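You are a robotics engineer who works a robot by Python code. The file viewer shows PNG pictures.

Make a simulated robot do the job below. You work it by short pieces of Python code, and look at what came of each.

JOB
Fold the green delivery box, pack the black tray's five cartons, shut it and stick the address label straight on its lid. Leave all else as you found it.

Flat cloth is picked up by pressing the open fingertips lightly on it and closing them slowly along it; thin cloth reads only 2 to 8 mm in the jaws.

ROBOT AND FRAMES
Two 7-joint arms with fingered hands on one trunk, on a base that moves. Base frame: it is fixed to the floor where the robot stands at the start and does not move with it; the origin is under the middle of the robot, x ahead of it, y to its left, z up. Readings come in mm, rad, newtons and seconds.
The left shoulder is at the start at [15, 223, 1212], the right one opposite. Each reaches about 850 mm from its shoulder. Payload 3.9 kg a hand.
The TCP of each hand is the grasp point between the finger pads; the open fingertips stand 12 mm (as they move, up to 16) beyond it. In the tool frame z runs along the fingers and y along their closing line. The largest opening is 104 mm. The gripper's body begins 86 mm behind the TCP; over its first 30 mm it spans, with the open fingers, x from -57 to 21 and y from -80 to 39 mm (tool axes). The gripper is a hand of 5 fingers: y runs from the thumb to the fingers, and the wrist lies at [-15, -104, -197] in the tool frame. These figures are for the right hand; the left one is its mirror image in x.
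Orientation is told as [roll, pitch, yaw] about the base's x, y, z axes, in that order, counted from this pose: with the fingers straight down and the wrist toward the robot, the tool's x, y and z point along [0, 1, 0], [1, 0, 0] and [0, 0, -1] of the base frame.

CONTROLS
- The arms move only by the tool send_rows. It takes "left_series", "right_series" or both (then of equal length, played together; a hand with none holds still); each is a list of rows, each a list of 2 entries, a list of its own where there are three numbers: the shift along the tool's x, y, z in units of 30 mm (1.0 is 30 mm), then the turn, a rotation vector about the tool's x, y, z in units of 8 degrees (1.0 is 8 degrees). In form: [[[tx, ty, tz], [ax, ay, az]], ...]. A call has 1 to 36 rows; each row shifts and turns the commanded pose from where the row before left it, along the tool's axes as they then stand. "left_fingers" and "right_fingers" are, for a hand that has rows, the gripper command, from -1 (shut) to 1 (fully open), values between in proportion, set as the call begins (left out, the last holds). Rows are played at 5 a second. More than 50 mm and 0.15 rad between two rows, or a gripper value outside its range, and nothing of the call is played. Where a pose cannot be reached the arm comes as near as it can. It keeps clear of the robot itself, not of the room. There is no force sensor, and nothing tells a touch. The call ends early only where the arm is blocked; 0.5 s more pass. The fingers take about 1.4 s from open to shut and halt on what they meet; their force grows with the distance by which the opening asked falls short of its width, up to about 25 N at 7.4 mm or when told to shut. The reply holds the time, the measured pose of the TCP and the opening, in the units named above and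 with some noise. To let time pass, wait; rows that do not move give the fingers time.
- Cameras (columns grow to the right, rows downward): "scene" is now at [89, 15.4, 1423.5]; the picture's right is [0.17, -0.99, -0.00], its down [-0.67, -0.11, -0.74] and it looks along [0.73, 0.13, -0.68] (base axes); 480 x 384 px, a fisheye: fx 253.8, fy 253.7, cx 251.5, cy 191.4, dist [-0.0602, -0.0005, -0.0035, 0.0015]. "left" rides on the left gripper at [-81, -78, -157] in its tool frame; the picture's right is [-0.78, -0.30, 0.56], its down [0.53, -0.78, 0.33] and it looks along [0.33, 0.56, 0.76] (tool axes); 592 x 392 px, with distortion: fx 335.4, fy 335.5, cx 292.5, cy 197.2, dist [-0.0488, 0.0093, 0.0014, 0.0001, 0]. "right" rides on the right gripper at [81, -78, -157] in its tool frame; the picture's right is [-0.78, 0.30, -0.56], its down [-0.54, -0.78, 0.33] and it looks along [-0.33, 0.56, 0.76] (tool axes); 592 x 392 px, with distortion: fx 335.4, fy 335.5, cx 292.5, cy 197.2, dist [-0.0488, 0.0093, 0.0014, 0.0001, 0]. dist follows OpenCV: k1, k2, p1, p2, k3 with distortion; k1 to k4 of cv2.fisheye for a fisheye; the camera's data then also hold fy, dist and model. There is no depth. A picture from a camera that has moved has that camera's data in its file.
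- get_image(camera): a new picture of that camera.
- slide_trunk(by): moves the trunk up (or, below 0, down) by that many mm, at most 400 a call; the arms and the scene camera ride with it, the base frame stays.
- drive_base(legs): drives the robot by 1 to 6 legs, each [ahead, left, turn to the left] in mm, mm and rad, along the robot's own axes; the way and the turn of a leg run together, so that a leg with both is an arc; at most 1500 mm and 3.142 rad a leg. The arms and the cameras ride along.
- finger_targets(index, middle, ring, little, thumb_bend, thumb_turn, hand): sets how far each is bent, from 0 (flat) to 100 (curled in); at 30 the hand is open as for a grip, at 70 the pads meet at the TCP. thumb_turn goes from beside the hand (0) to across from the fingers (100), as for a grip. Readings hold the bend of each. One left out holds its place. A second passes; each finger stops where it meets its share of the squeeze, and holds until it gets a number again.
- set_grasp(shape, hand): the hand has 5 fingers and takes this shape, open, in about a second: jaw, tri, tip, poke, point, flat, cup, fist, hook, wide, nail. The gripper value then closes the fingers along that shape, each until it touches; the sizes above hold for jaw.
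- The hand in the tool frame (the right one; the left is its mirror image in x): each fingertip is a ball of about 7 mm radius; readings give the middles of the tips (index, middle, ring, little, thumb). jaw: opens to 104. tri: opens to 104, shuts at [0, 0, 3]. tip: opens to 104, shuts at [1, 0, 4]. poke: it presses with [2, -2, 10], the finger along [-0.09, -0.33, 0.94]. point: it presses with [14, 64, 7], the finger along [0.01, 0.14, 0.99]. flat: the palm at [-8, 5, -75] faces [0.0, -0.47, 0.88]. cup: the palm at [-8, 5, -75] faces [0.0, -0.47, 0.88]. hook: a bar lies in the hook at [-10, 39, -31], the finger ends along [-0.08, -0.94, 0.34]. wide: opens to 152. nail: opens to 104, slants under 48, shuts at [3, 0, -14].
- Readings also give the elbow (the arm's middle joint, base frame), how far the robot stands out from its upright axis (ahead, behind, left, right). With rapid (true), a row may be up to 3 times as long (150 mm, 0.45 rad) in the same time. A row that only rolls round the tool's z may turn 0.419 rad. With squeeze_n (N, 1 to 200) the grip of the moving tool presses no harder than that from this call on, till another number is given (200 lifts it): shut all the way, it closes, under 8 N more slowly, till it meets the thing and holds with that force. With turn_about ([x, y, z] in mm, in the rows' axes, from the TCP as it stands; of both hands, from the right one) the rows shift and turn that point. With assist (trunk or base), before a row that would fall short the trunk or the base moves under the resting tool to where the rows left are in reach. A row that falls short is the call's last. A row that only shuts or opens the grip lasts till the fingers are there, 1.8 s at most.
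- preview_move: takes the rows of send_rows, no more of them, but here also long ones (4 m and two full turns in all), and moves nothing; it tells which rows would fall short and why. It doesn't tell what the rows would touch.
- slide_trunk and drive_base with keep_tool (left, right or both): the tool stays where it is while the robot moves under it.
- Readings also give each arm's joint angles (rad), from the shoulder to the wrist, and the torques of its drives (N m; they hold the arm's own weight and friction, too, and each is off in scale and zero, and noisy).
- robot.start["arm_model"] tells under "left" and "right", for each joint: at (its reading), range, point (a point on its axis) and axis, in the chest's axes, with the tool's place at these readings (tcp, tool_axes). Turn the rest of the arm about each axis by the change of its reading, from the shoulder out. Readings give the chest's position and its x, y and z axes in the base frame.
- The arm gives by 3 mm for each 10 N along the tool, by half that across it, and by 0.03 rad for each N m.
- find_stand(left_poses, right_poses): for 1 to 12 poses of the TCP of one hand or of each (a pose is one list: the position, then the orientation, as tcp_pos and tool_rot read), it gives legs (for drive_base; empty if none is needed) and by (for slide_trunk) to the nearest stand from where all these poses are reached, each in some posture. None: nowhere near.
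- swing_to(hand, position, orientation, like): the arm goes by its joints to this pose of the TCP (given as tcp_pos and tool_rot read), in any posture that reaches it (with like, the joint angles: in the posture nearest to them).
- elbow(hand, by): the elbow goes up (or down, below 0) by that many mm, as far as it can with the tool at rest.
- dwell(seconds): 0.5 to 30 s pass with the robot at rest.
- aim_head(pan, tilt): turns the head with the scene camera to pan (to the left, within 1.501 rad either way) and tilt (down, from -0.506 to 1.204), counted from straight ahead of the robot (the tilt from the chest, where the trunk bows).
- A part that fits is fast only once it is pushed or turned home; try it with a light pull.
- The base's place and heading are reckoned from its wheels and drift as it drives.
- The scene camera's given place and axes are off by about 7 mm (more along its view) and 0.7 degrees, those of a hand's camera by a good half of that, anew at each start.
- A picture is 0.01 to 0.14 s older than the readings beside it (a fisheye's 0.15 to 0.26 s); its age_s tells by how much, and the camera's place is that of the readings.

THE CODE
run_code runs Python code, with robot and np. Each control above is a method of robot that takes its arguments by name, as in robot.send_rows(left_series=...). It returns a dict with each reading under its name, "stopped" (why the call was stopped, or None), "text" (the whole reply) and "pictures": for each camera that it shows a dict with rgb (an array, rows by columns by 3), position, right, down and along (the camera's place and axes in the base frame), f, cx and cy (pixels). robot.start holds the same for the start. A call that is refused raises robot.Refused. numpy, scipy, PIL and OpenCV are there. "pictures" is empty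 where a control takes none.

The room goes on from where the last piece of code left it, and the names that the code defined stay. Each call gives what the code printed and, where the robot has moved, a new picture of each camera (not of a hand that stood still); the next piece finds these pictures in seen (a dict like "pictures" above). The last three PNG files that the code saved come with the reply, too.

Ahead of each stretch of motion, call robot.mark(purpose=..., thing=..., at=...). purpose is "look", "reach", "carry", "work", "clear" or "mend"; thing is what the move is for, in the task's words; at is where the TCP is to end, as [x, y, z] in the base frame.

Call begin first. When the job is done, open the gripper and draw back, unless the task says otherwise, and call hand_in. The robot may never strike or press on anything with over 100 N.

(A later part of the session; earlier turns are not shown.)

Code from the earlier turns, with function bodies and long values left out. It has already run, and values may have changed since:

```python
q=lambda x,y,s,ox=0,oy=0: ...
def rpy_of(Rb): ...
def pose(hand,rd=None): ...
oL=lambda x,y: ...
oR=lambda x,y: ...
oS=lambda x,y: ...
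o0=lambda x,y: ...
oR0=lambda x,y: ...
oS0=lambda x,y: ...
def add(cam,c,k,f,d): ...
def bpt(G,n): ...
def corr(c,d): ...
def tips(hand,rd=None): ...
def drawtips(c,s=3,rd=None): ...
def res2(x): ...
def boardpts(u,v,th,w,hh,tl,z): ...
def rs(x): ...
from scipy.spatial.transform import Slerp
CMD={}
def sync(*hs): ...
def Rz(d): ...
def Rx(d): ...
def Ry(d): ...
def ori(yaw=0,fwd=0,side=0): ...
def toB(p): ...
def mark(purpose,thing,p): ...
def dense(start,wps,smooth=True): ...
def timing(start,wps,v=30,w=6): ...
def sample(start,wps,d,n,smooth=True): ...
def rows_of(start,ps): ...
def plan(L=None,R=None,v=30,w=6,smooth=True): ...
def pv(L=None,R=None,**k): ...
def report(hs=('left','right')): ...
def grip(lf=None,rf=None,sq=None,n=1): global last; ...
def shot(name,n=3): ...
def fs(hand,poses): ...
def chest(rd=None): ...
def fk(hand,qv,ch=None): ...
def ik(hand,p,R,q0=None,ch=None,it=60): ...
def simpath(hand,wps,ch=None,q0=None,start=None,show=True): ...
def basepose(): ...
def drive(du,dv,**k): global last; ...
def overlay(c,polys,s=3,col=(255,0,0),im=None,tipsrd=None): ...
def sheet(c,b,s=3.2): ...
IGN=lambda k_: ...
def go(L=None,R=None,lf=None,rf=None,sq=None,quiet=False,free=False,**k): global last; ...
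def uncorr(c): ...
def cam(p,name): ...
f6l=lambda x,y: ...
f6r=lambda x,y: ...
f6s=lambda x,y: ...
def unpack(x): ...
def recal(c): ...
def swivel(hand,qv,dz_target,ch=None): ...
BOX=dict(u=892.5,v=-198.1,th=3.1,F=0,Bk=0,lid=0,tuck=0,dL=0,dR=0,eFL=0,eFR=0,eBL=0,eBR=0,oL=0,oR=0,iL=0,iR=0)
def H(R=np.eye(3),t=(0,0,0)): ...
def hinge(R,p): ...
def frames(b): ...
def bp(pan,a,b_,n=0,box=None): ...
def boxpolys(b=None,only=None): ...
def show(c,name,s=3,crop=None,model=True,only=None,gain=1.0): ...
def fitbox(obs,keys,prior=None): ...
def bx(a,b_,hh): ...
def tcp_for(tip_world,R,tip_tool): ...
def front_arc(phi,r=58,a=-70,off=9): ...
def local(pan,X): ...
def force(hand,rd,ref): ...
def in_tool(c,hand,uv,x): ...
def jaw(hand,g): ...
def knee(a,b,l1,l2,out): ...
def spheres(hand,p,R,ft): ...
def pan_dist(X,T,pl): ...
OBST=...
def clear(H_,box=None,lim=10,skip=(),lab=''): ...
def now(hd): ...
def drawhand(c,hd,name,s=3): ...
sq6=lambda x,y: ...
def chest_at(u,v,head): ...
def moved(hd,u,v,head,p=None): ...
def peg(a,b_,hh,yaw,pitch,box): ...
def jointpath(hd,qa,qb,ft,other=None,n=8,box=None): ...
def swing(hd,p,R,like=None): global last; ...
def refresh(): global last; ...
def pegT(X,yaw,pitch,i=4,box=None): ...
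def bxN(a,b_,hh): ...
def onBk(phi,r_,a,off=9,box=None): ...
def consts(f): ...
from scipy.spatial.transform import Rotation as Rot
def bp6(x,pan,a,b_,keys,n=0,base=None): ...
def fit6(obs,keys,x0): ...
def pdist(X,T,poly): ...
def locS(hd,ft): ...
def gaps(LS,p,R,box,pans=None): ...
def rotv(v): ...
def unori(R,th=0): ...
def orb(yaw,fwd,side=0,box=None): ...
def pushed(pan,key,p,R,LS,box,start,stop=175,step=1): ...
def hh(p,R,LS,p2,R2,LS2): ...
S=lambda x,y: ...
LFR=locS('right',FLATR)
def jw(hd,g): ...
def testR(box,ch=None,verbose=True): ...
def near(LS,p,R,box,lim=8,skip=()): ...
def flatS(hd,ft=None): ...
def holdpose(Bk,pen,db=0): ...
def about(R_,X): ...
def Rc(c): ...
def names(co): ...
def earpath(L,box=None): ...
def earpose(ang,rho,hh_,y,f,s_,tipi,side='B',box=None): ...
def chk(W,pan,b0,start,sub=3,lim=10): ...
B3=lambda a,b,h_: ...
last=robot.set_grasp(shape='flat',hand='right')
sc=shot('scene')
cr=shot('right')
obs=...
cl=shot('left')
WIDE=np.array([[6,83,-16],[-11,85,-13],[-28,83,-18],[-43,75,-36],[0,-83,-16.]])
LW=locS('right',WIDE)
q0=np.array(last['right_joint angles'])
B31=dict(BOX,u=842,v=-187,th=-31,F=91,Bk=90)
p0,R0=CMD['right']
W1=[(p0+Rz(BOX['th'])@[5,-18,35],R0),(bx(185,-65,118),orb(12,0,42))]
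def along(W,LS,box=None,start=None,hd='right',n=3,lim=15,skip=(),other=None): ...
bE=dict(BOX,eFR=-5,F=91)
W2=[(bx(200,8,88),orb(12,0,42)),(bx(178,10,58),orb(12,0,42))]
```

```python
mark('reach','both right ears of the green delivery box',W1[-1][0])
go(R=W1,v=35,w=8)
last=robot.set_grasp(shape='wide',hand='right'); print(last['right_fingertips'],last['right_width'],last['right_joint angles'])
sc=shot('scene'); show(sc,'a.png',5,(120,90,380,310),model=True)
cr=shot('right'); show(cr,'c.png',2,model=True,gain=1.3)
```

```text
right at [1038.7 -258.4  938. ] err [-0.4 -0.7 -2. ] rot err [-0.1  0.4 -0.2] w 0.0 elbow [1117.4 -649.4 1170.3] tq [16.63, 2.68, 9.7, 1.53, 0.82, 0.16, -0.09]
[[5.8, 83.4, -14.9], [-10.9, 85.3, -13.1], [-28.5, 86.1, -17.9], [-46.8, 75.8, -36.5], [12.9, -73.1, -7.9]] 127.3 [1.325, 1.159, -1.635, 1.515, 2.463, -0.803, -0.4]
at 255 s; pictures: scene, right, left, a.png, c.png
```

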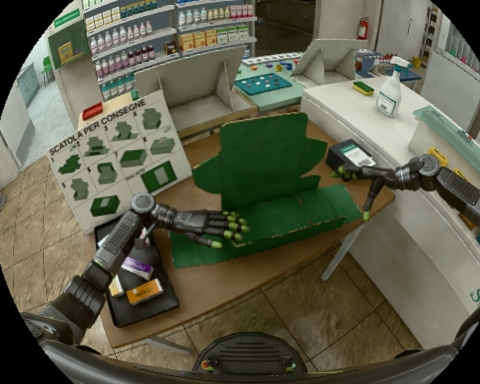

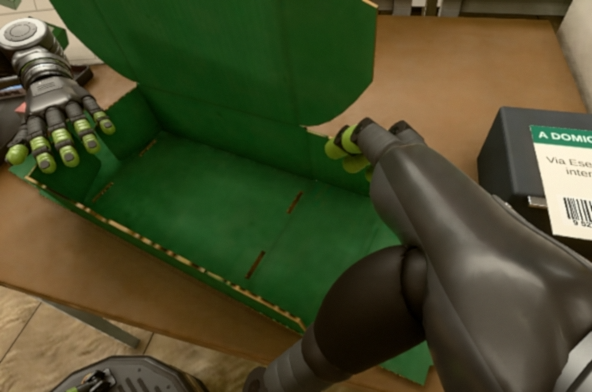

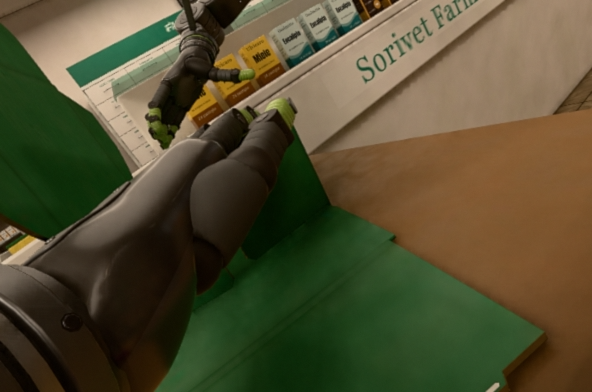

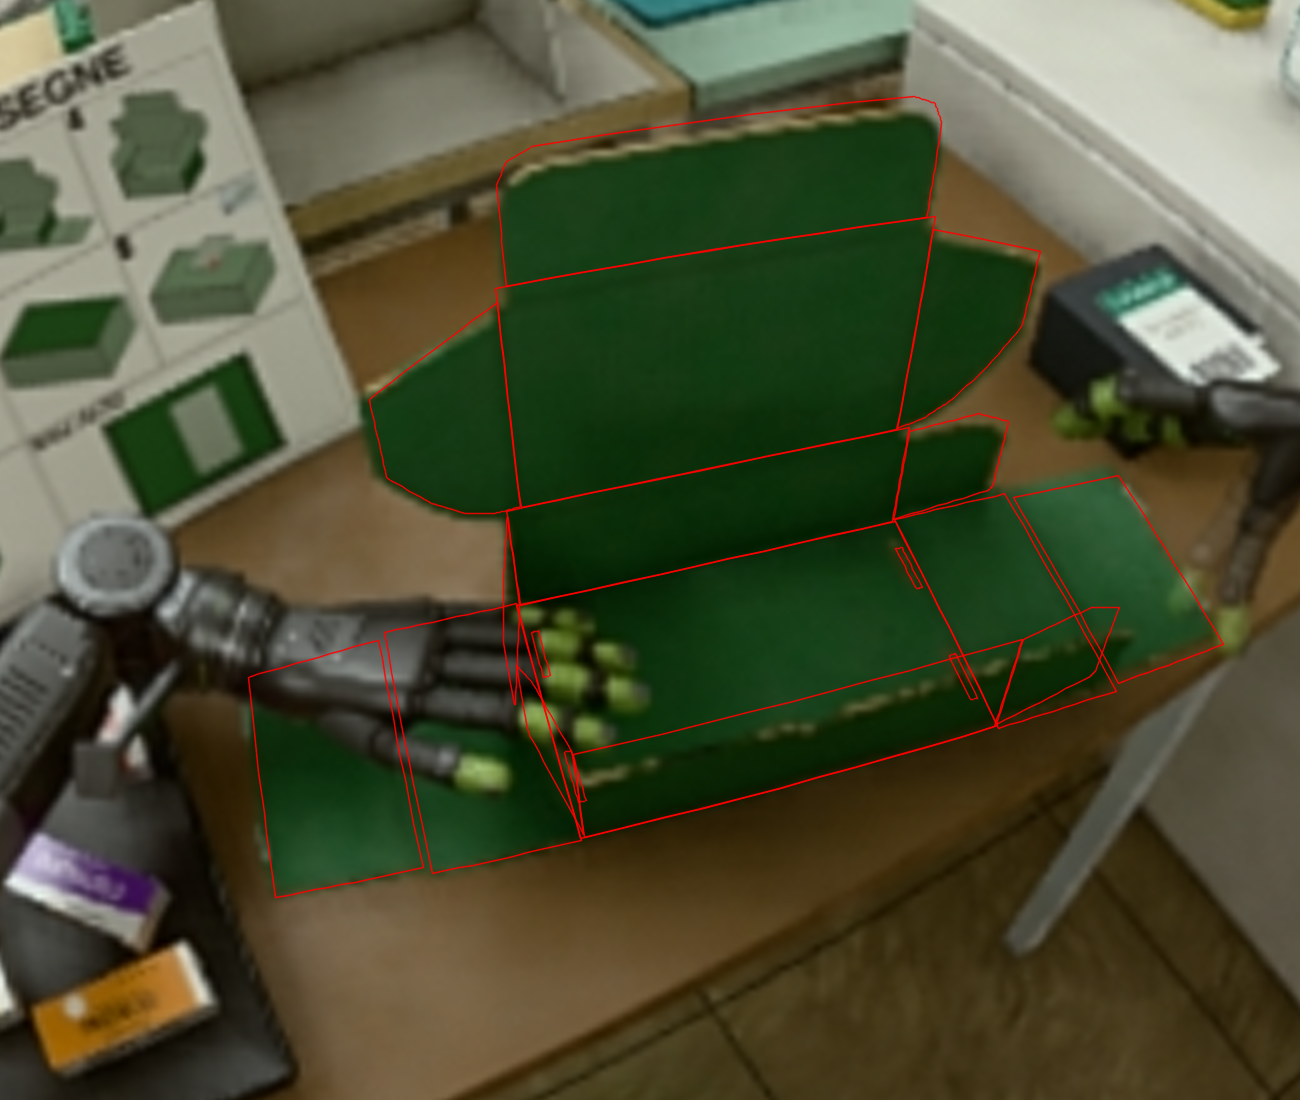

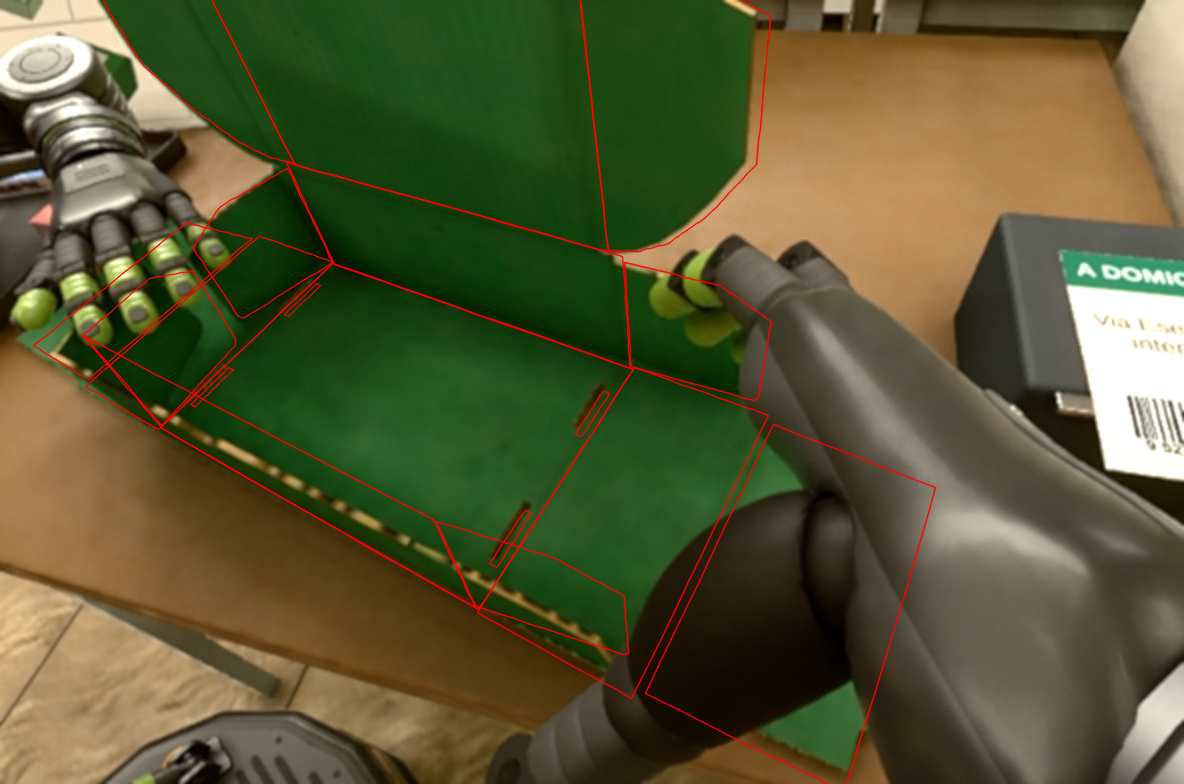

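```python
rd=robot.get_image(camera='right'); print(rd['right_fingertips'],rd['right_width'])
last.update({k:v for k,v in rd.items() if k not in('pictures','text')})
WIDE=np.array(rd['right_fingertips']); LW=locS('right',WIDE)
cr=shot('right'); sc=shot('scene')
Q=lambda x,y:q(x,y,2)
obs=[(cr,'base',111,40.5,Q(590,408)),(cr,'base',111,-40.5,Q(511,533)),(cr,'Bk',114.5,155,Q(620,256)),(cr,'F',-114.5,-152,Q(60,355)),(cr,'Bk',-114.5,155,Q(277,166)),(cr,'eFR',162,-150.5,Q(555,622)),
 (sc,'base',-116.5,-76,S(583,843)),(sc,'iR',278,70.5,S(1112,468)),(sc,'Bk',114.5,155,S(905,431)),(sc,'lid',106.8,303,S(925,228)),(sc,'F',-114.5,-152,S(575,782)),(sc,'eFR',186.5,-136.5,S(1130,635)),(sc,'eBR',186.5,136.5,S(1005,432))]
fitbox(obs,['u','v','th','F','Bk','lid','eFR','eBR'])
show(sc,'a.png',5,(120,90,380,310),model=True); show(cr,'c.png',2,model=True,gain=1.3)
```

```text
Traceback (most recent call last):
  File "code152", line 2, in <module>
    rd=robot.get_image(camera='right'); print(rd['right_fingertips'],rd['right_width'])
                                              ~~^^^^^^^^^^^^^^^^^^^^
KeyError: 'right_fingertips'
at 255 s; pictures: none, as the robot has not moved
```

```python
WIDE=np.array([[5.8,83.4,-14.9],[-10.9,85.3,-13.1],[-28.5,86.1,-17.9],[-46.8,75.8,-36.5],[0,-83,-16]]); LW=locS('right',WIDE)
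cr=shot('right'); sc=shot('scene')
Q=lambda x,y:q(x,y,2)
obs=[(cr,'base',111,40.5,Q(590,408)),(cr,'base',111,-40.5,Q(511,533)),(cr,'Bk',114.5,155,Q(620,256)),(cr,'F',-114.5,-152,Q(60,355)),(cr,'Bk',-114.5,155,Q(277,166)),(cr,'eFR',162,-150.5,Q(555,622)),
 (sc,'base',-116.5,-76,S(583,843)),(sc,'iR',278,70.5,S(1112,468)),(sc,'Bk',114.5,155,S(905,431)),(sc,'lid',106.8,303,S(925,228)),(sc,'F',-114.5,-152,S(575,782)),(sc,'eFR',186.5,-136.5,S(1130,635)),(sc,'eBR',186.5,136.5,S(1005,432))]
fitbox(obs,['u','v','th','F','Bk','lid','eFR','eBR'])
show(sc,'a.png',5,(120,90,380,310),model=True); show(cr,'c.png',2,model=True,gain=1.3)
```

```text
{'u': 876.6, 'v': -152.5, 'th': -11.8, 'F': 87.1, 'Bk': 88.9, 'lid': 2.2, 'eFR': -5.9, 'eBR': 3.3} res [ 3.   0.9  4.3  2.3  0.6 -1.   0.2  2.3 -0.7  1.5 -7.4 -5.5  2.   0.6 -0.2 -0.4  0.3 -1.   2.2 -1.7  3.5 -0.2  3.3  0.3  1.4 -0.8]
at 255 s; pictures: a.png, c.png
```

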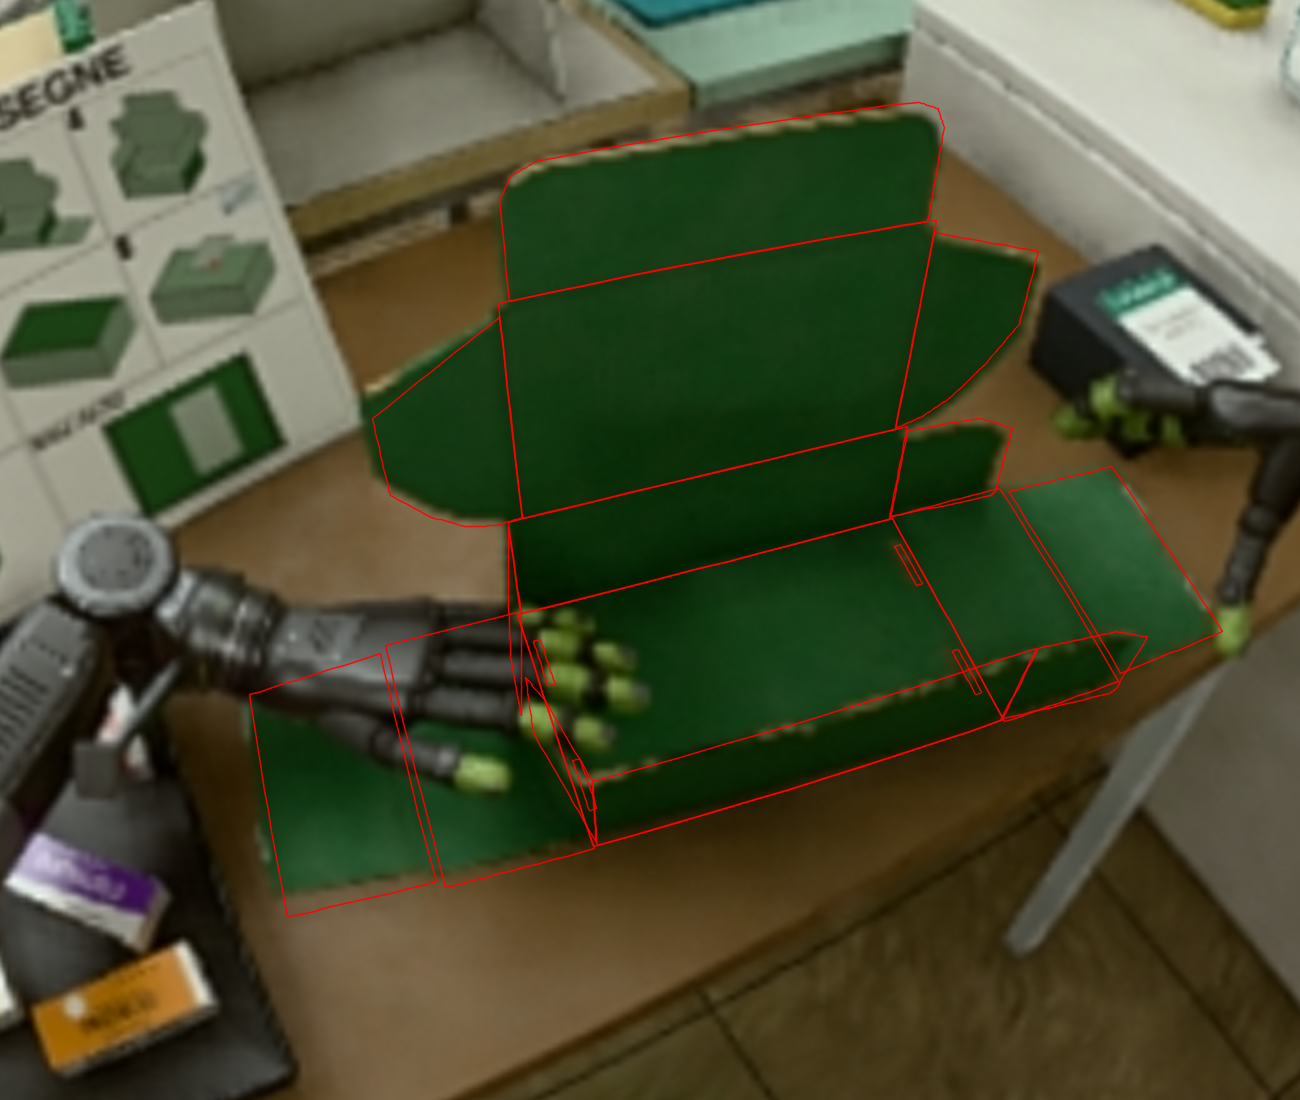

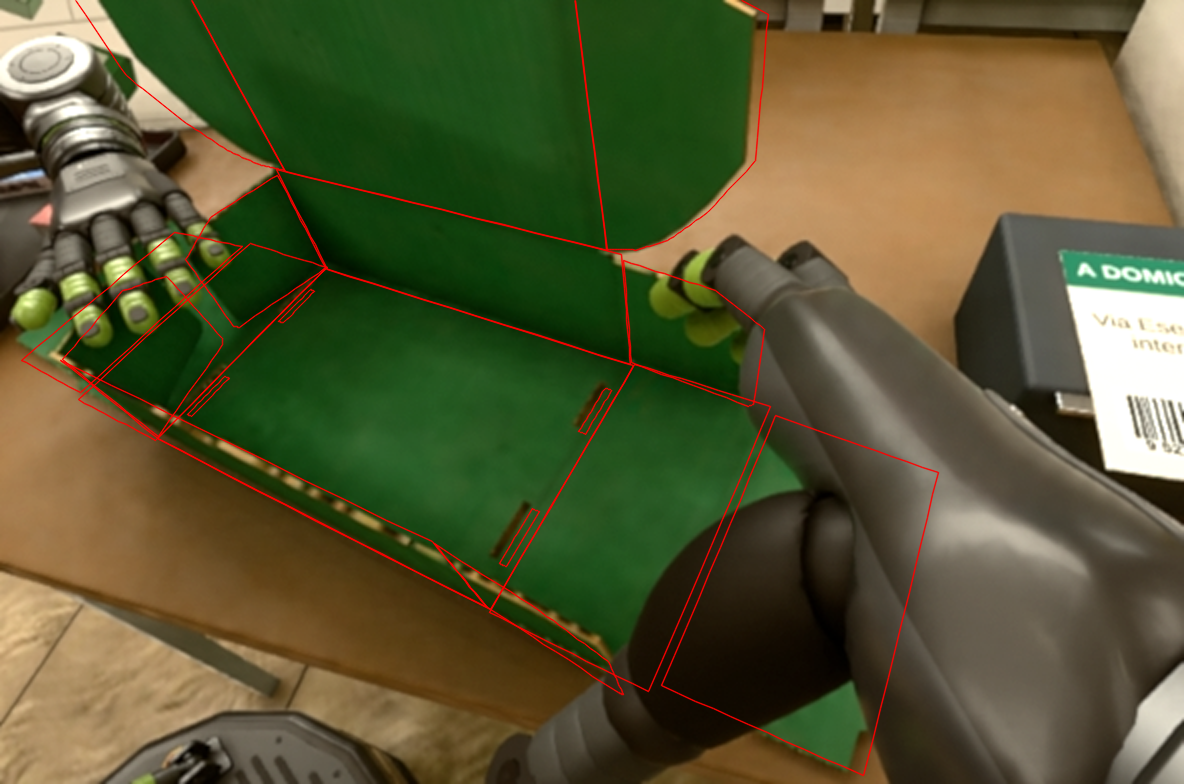

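```python
obs=[o for o in obs if not(o[0] is cr and o[1]=='eFR')]+[(cr,'eFR',162,-150.5,Q(598,643)),(cr,'eFL',-186.5,-136.5,Q(203,318)),(cr,'eBL',-186.5,81,Q(238,320)),(cr,'base',-111,-40.5,Q(212,382))]
fitbox(obs,['u','v','th','F','Bk','lid','eFR','eBR','eFL','eBL'])
show(cr,'c.png',2,model=True,gain=1.3)
W2=[(bx(196,4,90),orb(12,0,42)),(bx(176,12,57),orb(12,0,42))]
along(W2,LW,BOX,n=4,lim=20)
for t in WIDE: print(local('base',W2[-1][0]+W2[-1][1]@t).round())
```

```text
{'u': 881.6, 'v': -151.2, 'th': -11.2, 'F': 82.6, 'Bk': 91.6, 'lid': -1.7, 'eFR': -3.7, 'eBR': 3.5, 'eFL': 123.5, 'eBL': 67.4} res [  7.9  -0.3  10.7   1.2   4.1   0.2  -0.4   7.9  -0.1   3.4   3.9  -0.3  -0.1  -1.7   1.6  -1.2   3.   -2.5   6.5   1.    4.5  -0.8   2.2  -1.3 -21.1 -12.1
   5.   -1.6  -2.    1.4   1.    7.5]
* [175. -74. 118.] {} 
  [180. -55. 111.] {} 
  [186. -35. 104.] {} 
  [191. -16.  97.] {'dR': (14.5, 'Itip'), 'dispenser': (19, 'Lp')} 
* [196.   4.  90.] {'dispenser': (8, 'Lp'), 'label': (15, 'palm')} 
  [191.   6.  82.] {'dispenser': (5, 'Lp'), 'label': (14, 'palm')} 
  [186.   8.  74.] {'eBR': (19.2, 'Itip'), 'dispenser': (3, 'palm'), 'label': (14, 'palm')} 
  [181.  10.  65.] {'eBR': (15.7, 'Itip'), 'dispenser': (6, 'palm'), 'label': (14, 'palm')} 
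* [176.  12.  57.] {'eBR': (14.4, 'Id'), 'dispenser': (9, 'palm'), 'label': (15, 'palm')} 
[164.  95.  72.]
[175.  99.  59.]
[191. 103.  51.]
[218.  98.  53.]
[204. -67.  69.]
at 255 s; pictures: c.png
```

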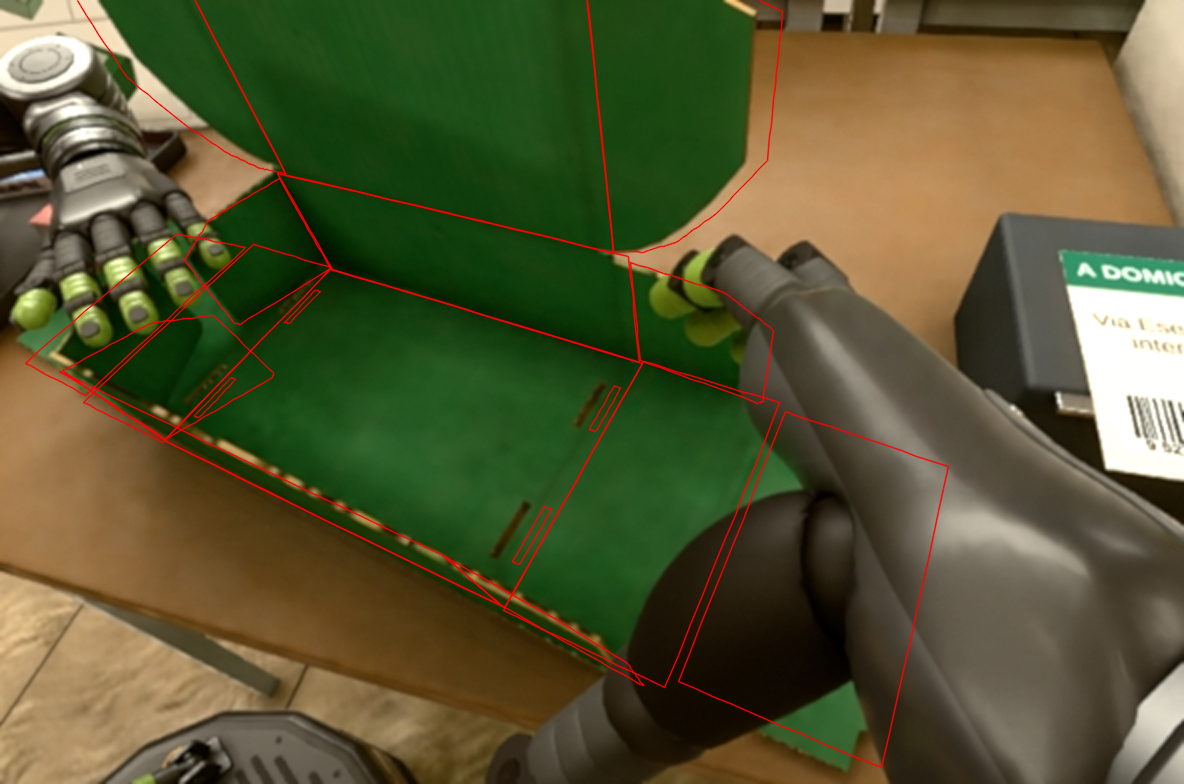

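```python
obs=[o if o[1]!='eFL' else (cr,'eFL',-186.5,-81,Q(203,318)) for o in obs]
BOX.update(eFL=75,u=875,v=-150,th=-13.5)
fitbox(obs,['u','v','th','F','Bk','lid','eFR','eBR','eFL','eBL'])
show(cr,'c.png',2,model=True,gain=1.3)
W2=[(bx(192,-2,92),orb(12,0,40)),(bx(173,7,52),orb(12,0,40))]
along(W2,LW,BOX,n=4,lim=20)
for t in WIDE: print(local('base',W2[-1][0]+W2[-1][1]@t).round())
```

```text
{'u': 882.0, 'v': -149.6, 'th': -11.5, 'F': 82.2, 'Bk': 92.9, 'lid': -3.4, 'eFR': -3.8, 'eBR': 2.8, 'eFL': 66.7, 'eBL': 66.1} res [  8.6  -0.9  11.    0.2   4.3   0.8   0.9   6.5   0.6   3.2   3.5  -1.1   0.   -1.8   1.8  -1.    3.1  -2.6   6.    0.4   4.3  -0.8   2.3  -1.4 -21.6 -12.5
   0.5   6.3  -0.5   0.3   2.3   6. ]
* [175. -75. 118.] {} 
  [180. -57. 112.] {} 
  [184. -38. 105.] {} 
  [188. -20.  98.] {'dR': (12.2, 'Itip')} 
* [192.  -2.  92.] {'dR': (17.1, 'Id'), 'dispenser': (15, 'Lp')} 
  [187.   0.  82.] {'eBR': (19.7, 'Mtip'), 'dR': (19.0, 'Id'), 'dispenser': (12, 'Lp')} 
  [182.   2.  72.] {'eBR': (13.8, 'Itip'), 'dispenser': (11, 'palm'), 'label': (20, 'palm')} 
  [178.   5.  62.] {'eBR': (10.2, 'Itip'), 'eFR': (19.8, 'Ttip'), 'dispenser': (12, 'palm'), 'label': (20, 'palm')} 
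* [173.   7.  52.] {'eBR': (8.5, 'Id'), 'eFR': (14.2, 'Ttip'), 'dispenser': (15, 'palm')} 
[161.  90.  67.]
[172.  94.  55.]
[188.  98.  47.]
[215.  93.  50.]
[200. -72.  64.]
at 255 s; pictures: c.png
```

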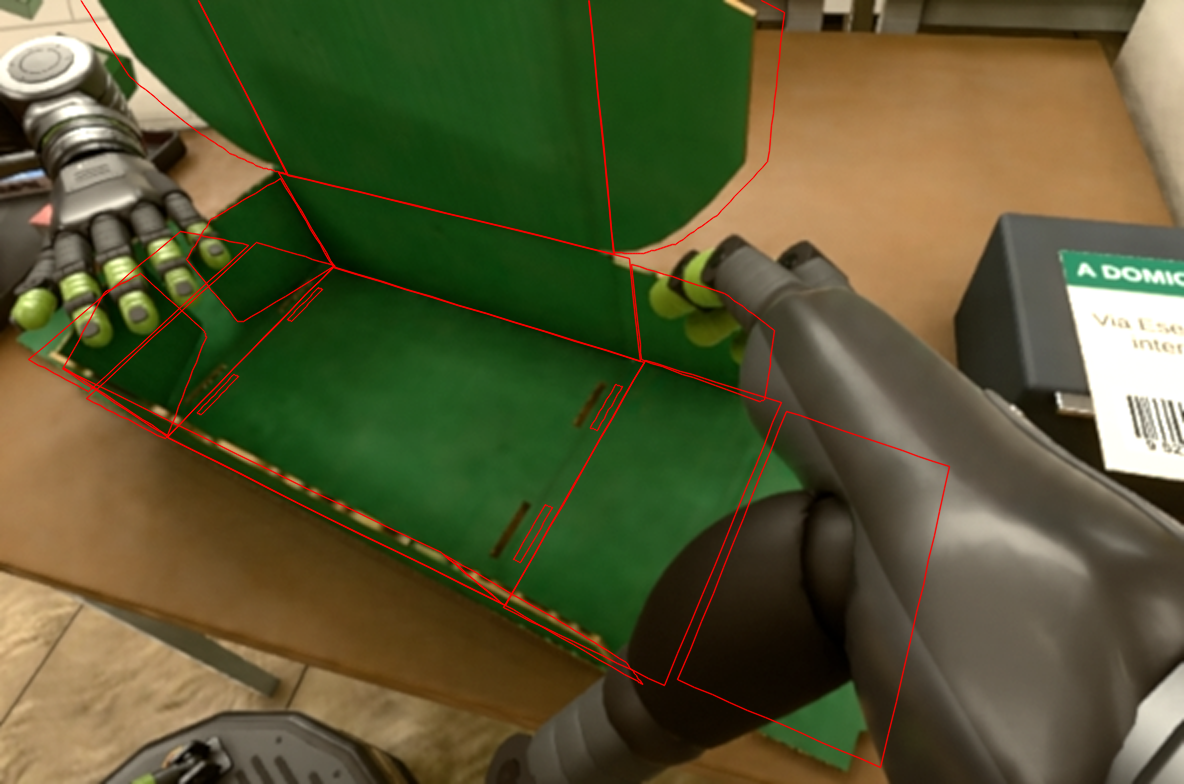

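```python
obs=[o for o in obs if not(o[0] is cr and o[1]=='eFR')]
fitbox(obs,['u','v','th','F','Bk','lid','eFR','eBR','eFL','eBL'])
show(cr,'c.png',2,model=True,gain=1.3)
W2=[(bx(192,0,92),orb(12,0,40)),(bx(173,7,52),orb(12,0,40))]
along(W2,LW,BOX,n=4,lim=20)
for t in WIDE: print(local('base',W2[-1][0]+W2[-1][1]@t).round())
```

```text
{'u': 873.7, 'v': -147.5, 'th': -13.5, 'F': 82.7, 'Bk': 91.2, 'lid': -0.4, 'eFR': 2.2, 'eBR': 0.8, 'eFL': 67.6, 'eBL': 75.3} res [ 1.1 -0.5  0.3 -0.6 -2.1  0.2 -1.5 -0.6  0.9 -0.8 -1.2 -1.4 -0.   0.6  0.1 -0.3  1.8 -1.3  0.5 -0.1  0.8 -0.4  1.  -0.6  0.1  1.8  0.8 -0.9 -0.6  1. ]
* [187. -69. 118.] {} 
  [188. -52. 112.] {} 
  [189. -34. 105.] {} 
  [191. -17.  98.] {'dR': (13.2, 'Itip')} 
* [192.   0.  92.] {'dR': (17.3, 'Id')} 
  [187.   2.  82.] {'eBR': (17.9, 'Mtip'), 'dR': (19.0, 'Id'), 'dispenser': (20, 'Lp')} 
  [183.   4.  72.] {'eBR': (11.6, 'Mtip')} 
  [178.   5.  62.] {'eBR': (6.8, 'Itip'), 'eFR': (16.0, 'Ttip')} 
* [173.   7.  52.] {'eBR': (4.7, 'Id'), 'eFR': (8.6, 'Ttip')} 
[161.  90.  67.]
[172.  94.  55.]
[188.  98.  47.]
[215.  93.  50.]
[200. -72.  64.]
at 255 s; pictures: c.png
```

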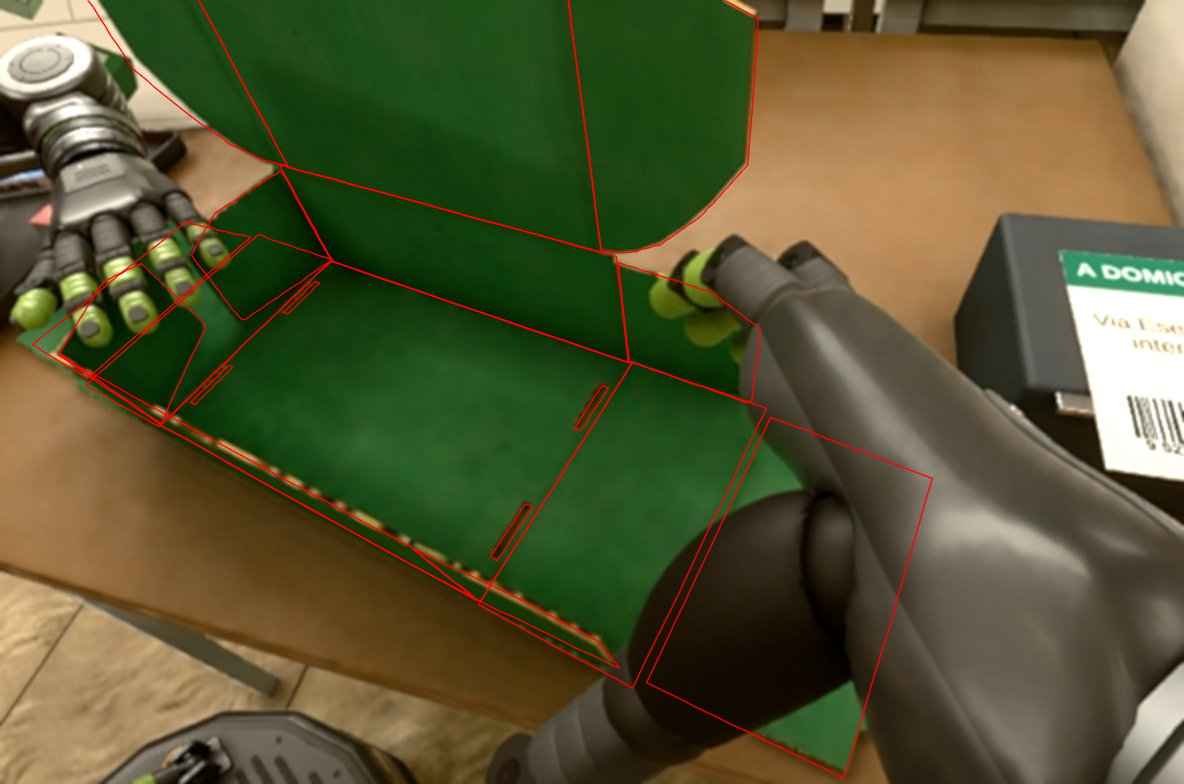

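```python
Rr=Rz(-31.1+13.5)[:2,:2]; piv=np.linalg.solve(np.eye(2)-Rr,np.array([842.3,-186.8])-Rr@[873.7,-147.5]); print(piv,local('base',np.r_[piv,822]))
def swiv(box,d,piv):
    c=piv+Rz(d)[:2,:2]@(np.array([box['u'],box['v']])-piv); return dict(box,u=c[0],v=c[1],th=box['th']+d)
rel=lambda box,X,o:(bp('base',*X,box),orb(*o,box))
W2=[rel(BOX,(194,2,90),(16,0,40)),rel(BOX,(177,11,46),(16,0,40))]
W3=[rel(BOX,(175,-8,46),(16,0,40))]+[rel(swiv(BOX,d,piv),(172,-14,46),(16,0,40)) for d in (-4,-10,-16.5)]
along(W2,LW,BOX,n=3,lim=20)
b=swiv(BOX,-16.5,piv); p,R_=W3[-1]; print(b['u'],b['v'],b['th'],pushed('eBR','eBR',p,R_,LW,b,0,90),near(LW,p,R_,b,20))
pv(R=W2+W3,v=25)
mark('reach','back right ear of the green delivery box',W2[-1][0])
go(R=W2,v=25)
cr=shot('right'); show(cr,'c.png',2,model=True,gain=1.3); print(last['right_fingertips'])
```

```text
[731.1 -65.7] [-157.7   46.3    0. ]
* [187. -69. 118.] {} 
  [189. -45. 109.] {} 
  [192. -22.  99.] {'dR': (13.3, 'Itip')} 
* [194.   2.  90.] {'dR': (15.8, 'Id'), 'dispenser': (20, 'Lp')} 
  [188.   5.  75.] {'eBR': (14.1, 'Mtip'), 'dR': (19.7, 'Id'), 'dispenser': (15, 'palm')} 
  [183.   8.  61.] {'eBR': (8.1, 'Itip'), 'dispenser': (16, 'palm')} 
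* [177.  11.  46.] {'eBR': (6.3, 'Id'), 'eFR': (19.2, 'Ttip'), 'dispenser': (19, 'palm')} 
844.5835984568661 -184.6319257834977 -29.980699255599006 (23, 'Id', [165, 150, -8]) {'eBR': (-6.5, 'Rd'), 'eFR': (12.7, 'Ttip')}
11 rows: ['every row is in reach']
right at [1046.6 -178.   869.6] err [-1.8  0.1  1.6] rot err [ 0.3  0.2 -0.2] w 151.7 elbow [1093.5 -544.4 1114.7] tq [21.4, 2.74, 8.33, 1.28, 0.75, 0.08, -0.14]
[[6.1, 82.7, -15.4], [-9.6, 83.7, -12.9], [-27.2, 83.6, -17.0], [-46.2, 77.2, -37.8], [0.7, -84.0, -14.9]]
at 257 s; pictures: scene, right, c.png
```

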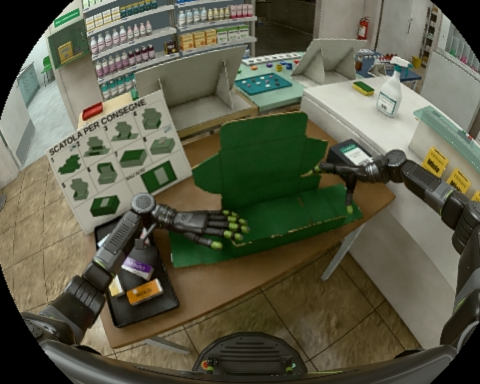

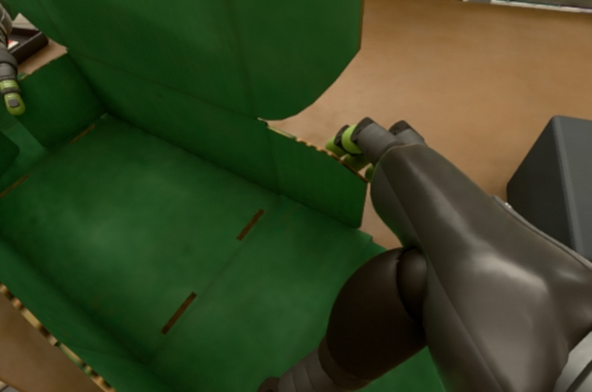

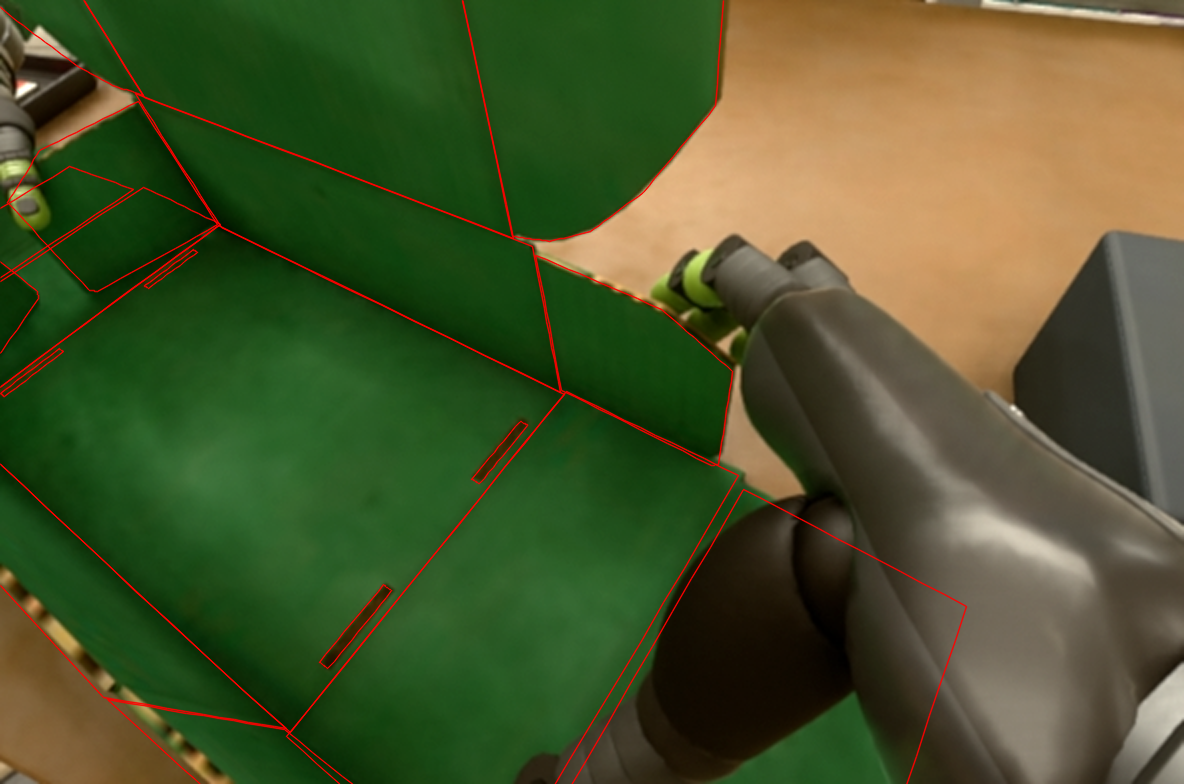

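```python
W3=[rel(BOX,(174,-8,44),(16,0,40))]+[rel(swiv(BOX,d,piv),(171,-16,42),(16,0,40)) for d in (-4,-10,-16.5)]
mark('work','back right ear of the green delivery box',W3[-1][0])
go(R=W3,v=14)
BOX0=dict(BOX); BOX.update(swiv(BOX,-16.5,piv)); BOX['eBR']=25
sc=shot('scene'); show(sc,'a.png',5,(120,90,380,310),model=True)
cr=shot('right'); show(cr,'c.png',2,model=True,gain=1.3); cl=shot('left'); show(cl,'b.png',2,model=True,gain=1.3)
```

```text
right at [ 982.9 -285.2  863.1] err [-1.8 -1.3 -0.9] rot err [ 0.1  0.4 -0.4] w 151.7 elbow [1112.3 -682.2 1158. ] tq [12.91, 3.55, 8.11, 2.47, 0.15, 0.15, -0.11]
at 260 s; pictures: scene, right, left, a.png, c.png, b.png
```

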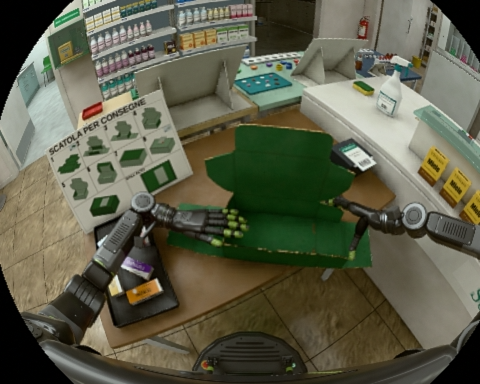

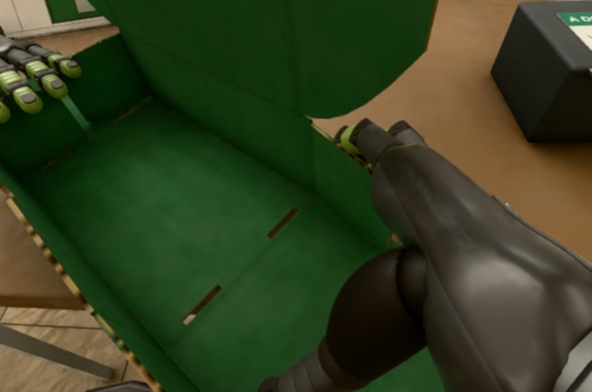

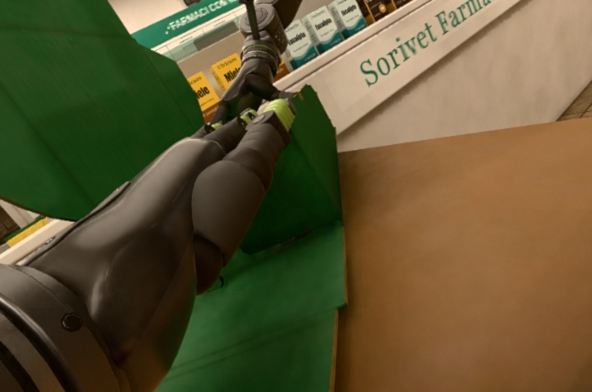

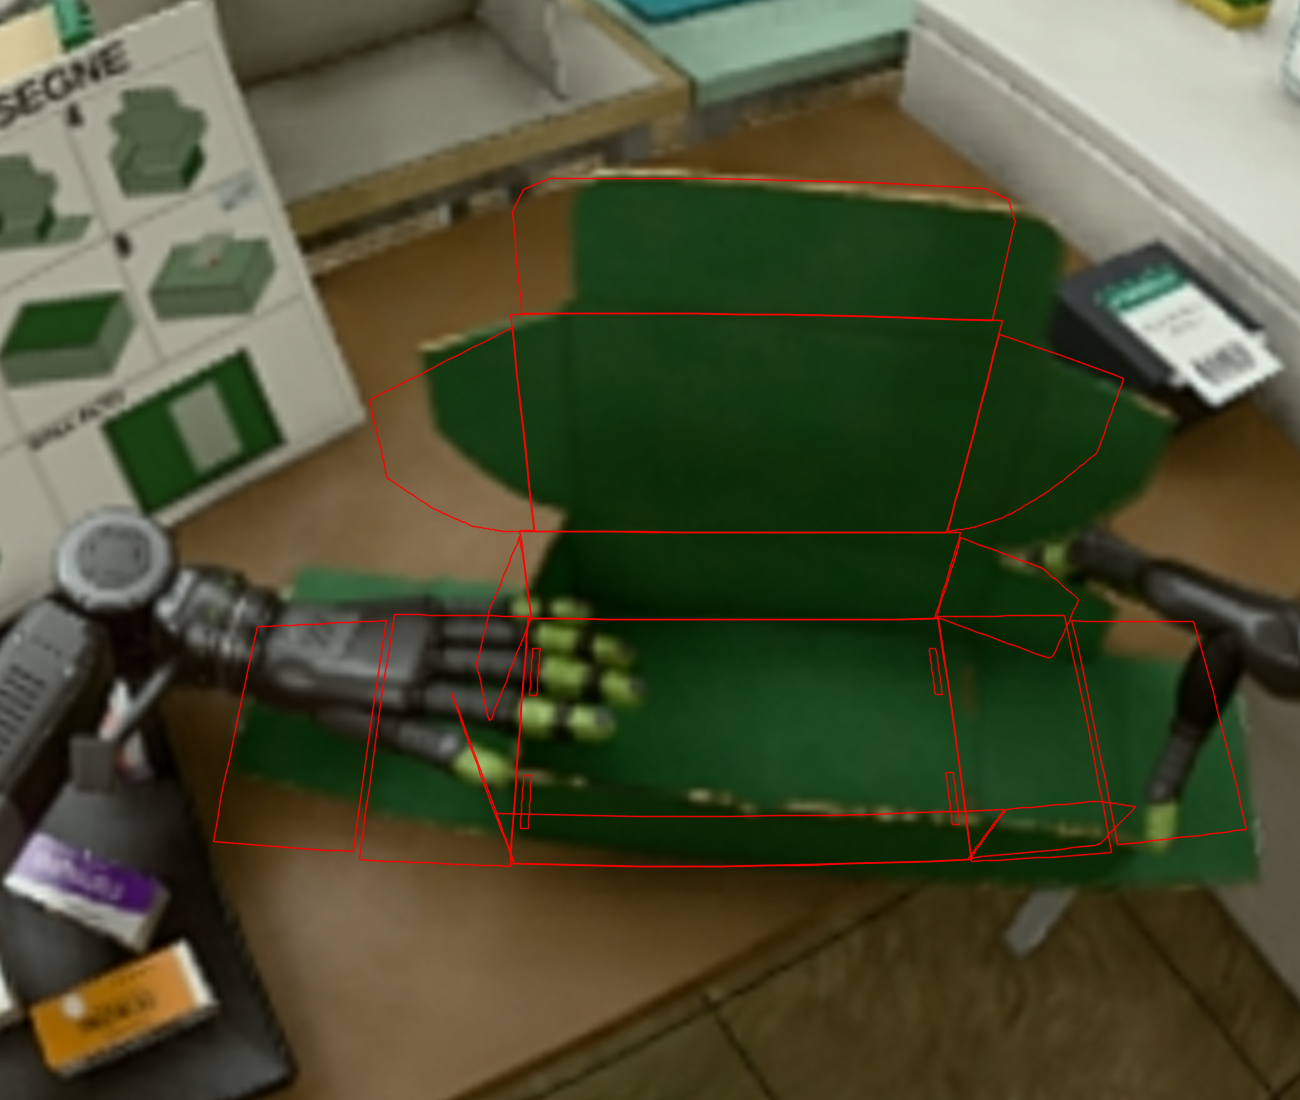

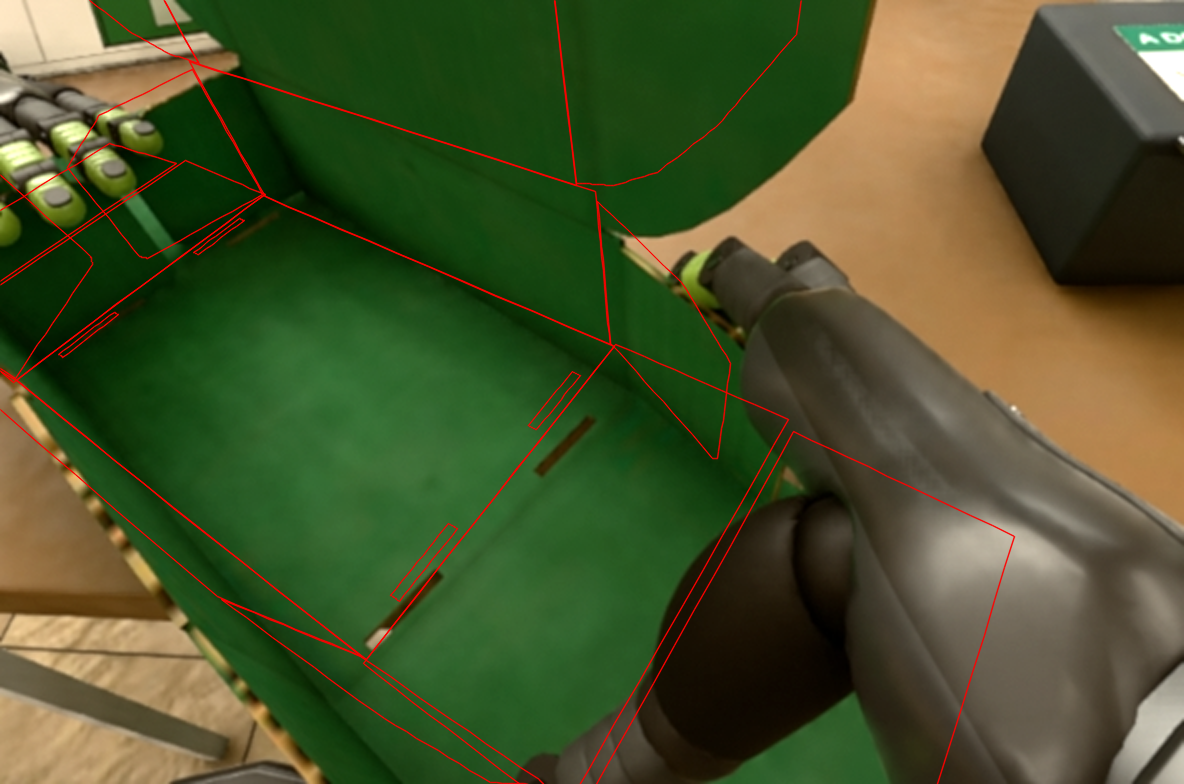

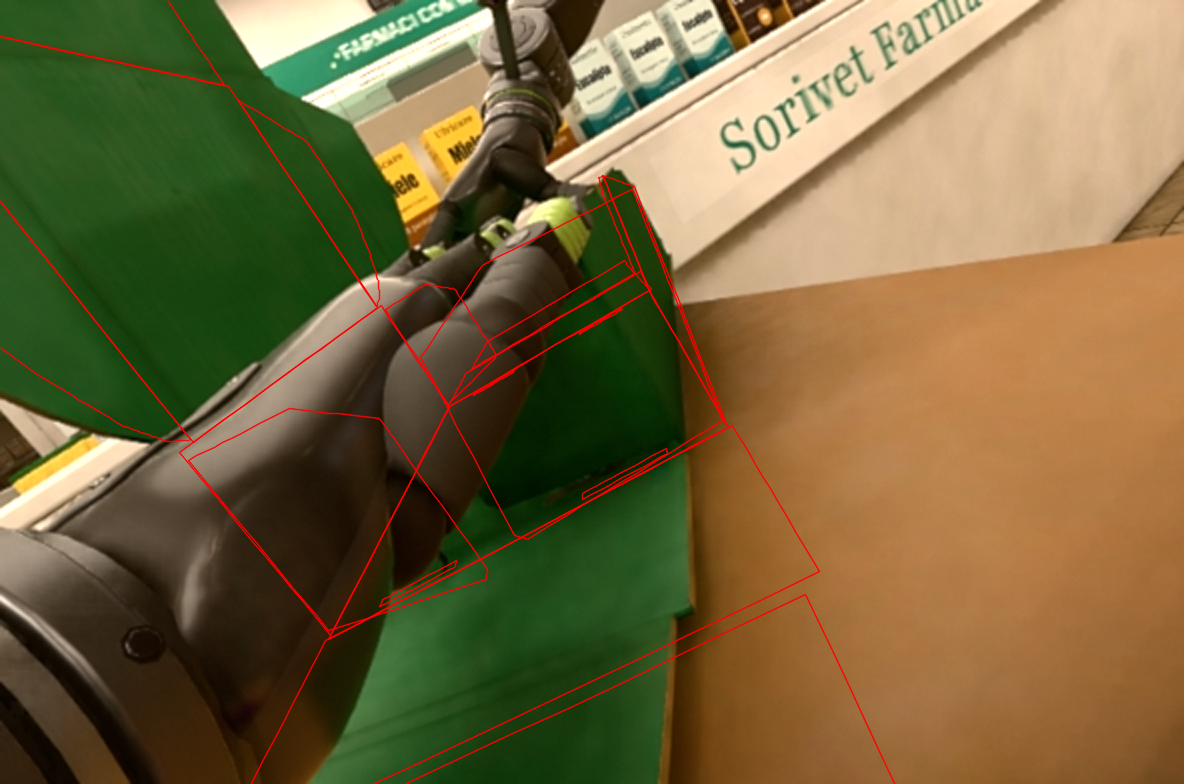

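```python
BOX.update(th=-37,u=852,F=88,eFL=80,eBL=80,eBR=10)
obs=[(cr,'base',111,40.5,Q(565,446)),(cr,'base',111,-40.5,Q(404,611)),(cr,'Bk',114.5,155,Q(621,238)),(cr,'Bk',-114.5,155,Q(238,62)),(cr,'base',-111,40.5,Q(255,229)),(cr,'eBR',186.5,81,Q(778,500)),(cr,'dR',174,218.3,Q(853,100)),
 (sc,'iR',278,-70.5,S(1259,881)),(sc,'iL',-278,70.5,S(298,568)),(sc,'iL',-278,-70.5,S(232,770)),(sc,'lid',-106.8,303,S(573,298)),(sc,'F',-114.5,-152,S(515,768)),(sc,'eFR',186.5,-136.5,S(1150,842)),(cl,'oL',-194,-77.4,Q(690,612)),(cl,'eFL',-186.5,-81,Q(486,505))]
fitbox(obs,['u','v','th','F','Bk','lid','eFR','eBR','eFL','oL','iL'])
show(sc,'a.png',5,(120,90,380,310),model=True); show(cr,'c.png',2,model=True,gain=1.3); show(cl,'b.png',2,model=True,gain=1.3)
for t in tips('right'): print(local('base',t).round())
print(local('base',pose('right')[0]).round(),unori(pose('right')[1],BOX['th']))
for t in tips('left'): print(local('base',t).round())
```

```text
{'u': 854.3, 'v': -191.4, 'th': -37.7, 'F': 88.0, 'Bk': 91.5, 'lid': -4.0, 'eFR': 2.1, 'eBR': 6.8, 'eFL': 94.6, 'oL': 1.8, 'iL': -0.2} res [ 0.7  0.1  1.  -1.8  0.   1.6  1.4 -2.5  2.3  0.6 -0.2 -0.2 -0.7  0.8  0.   1.8  0.6 -0.1 -1.1  0.4 -1.  -3.  -2.2  0.3 -1.5  0.1  1.4 -0.9  0.3  0.1]
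[131.  83.  57.]
[140.  88.  45.]
[155.  94.  36.]
[183.  99.  40.]
[201. -69.  53.]
[159.   5.  41.] [23.4  0.  40.4]
[-74. -53.  83.]
[-64. -32.  79.]
[-74.  -9.  75.]
[-98.  14.  74.]
[-121.  -81.   77.]
at 260 s; pictures: a.png, c.png, b.png
```

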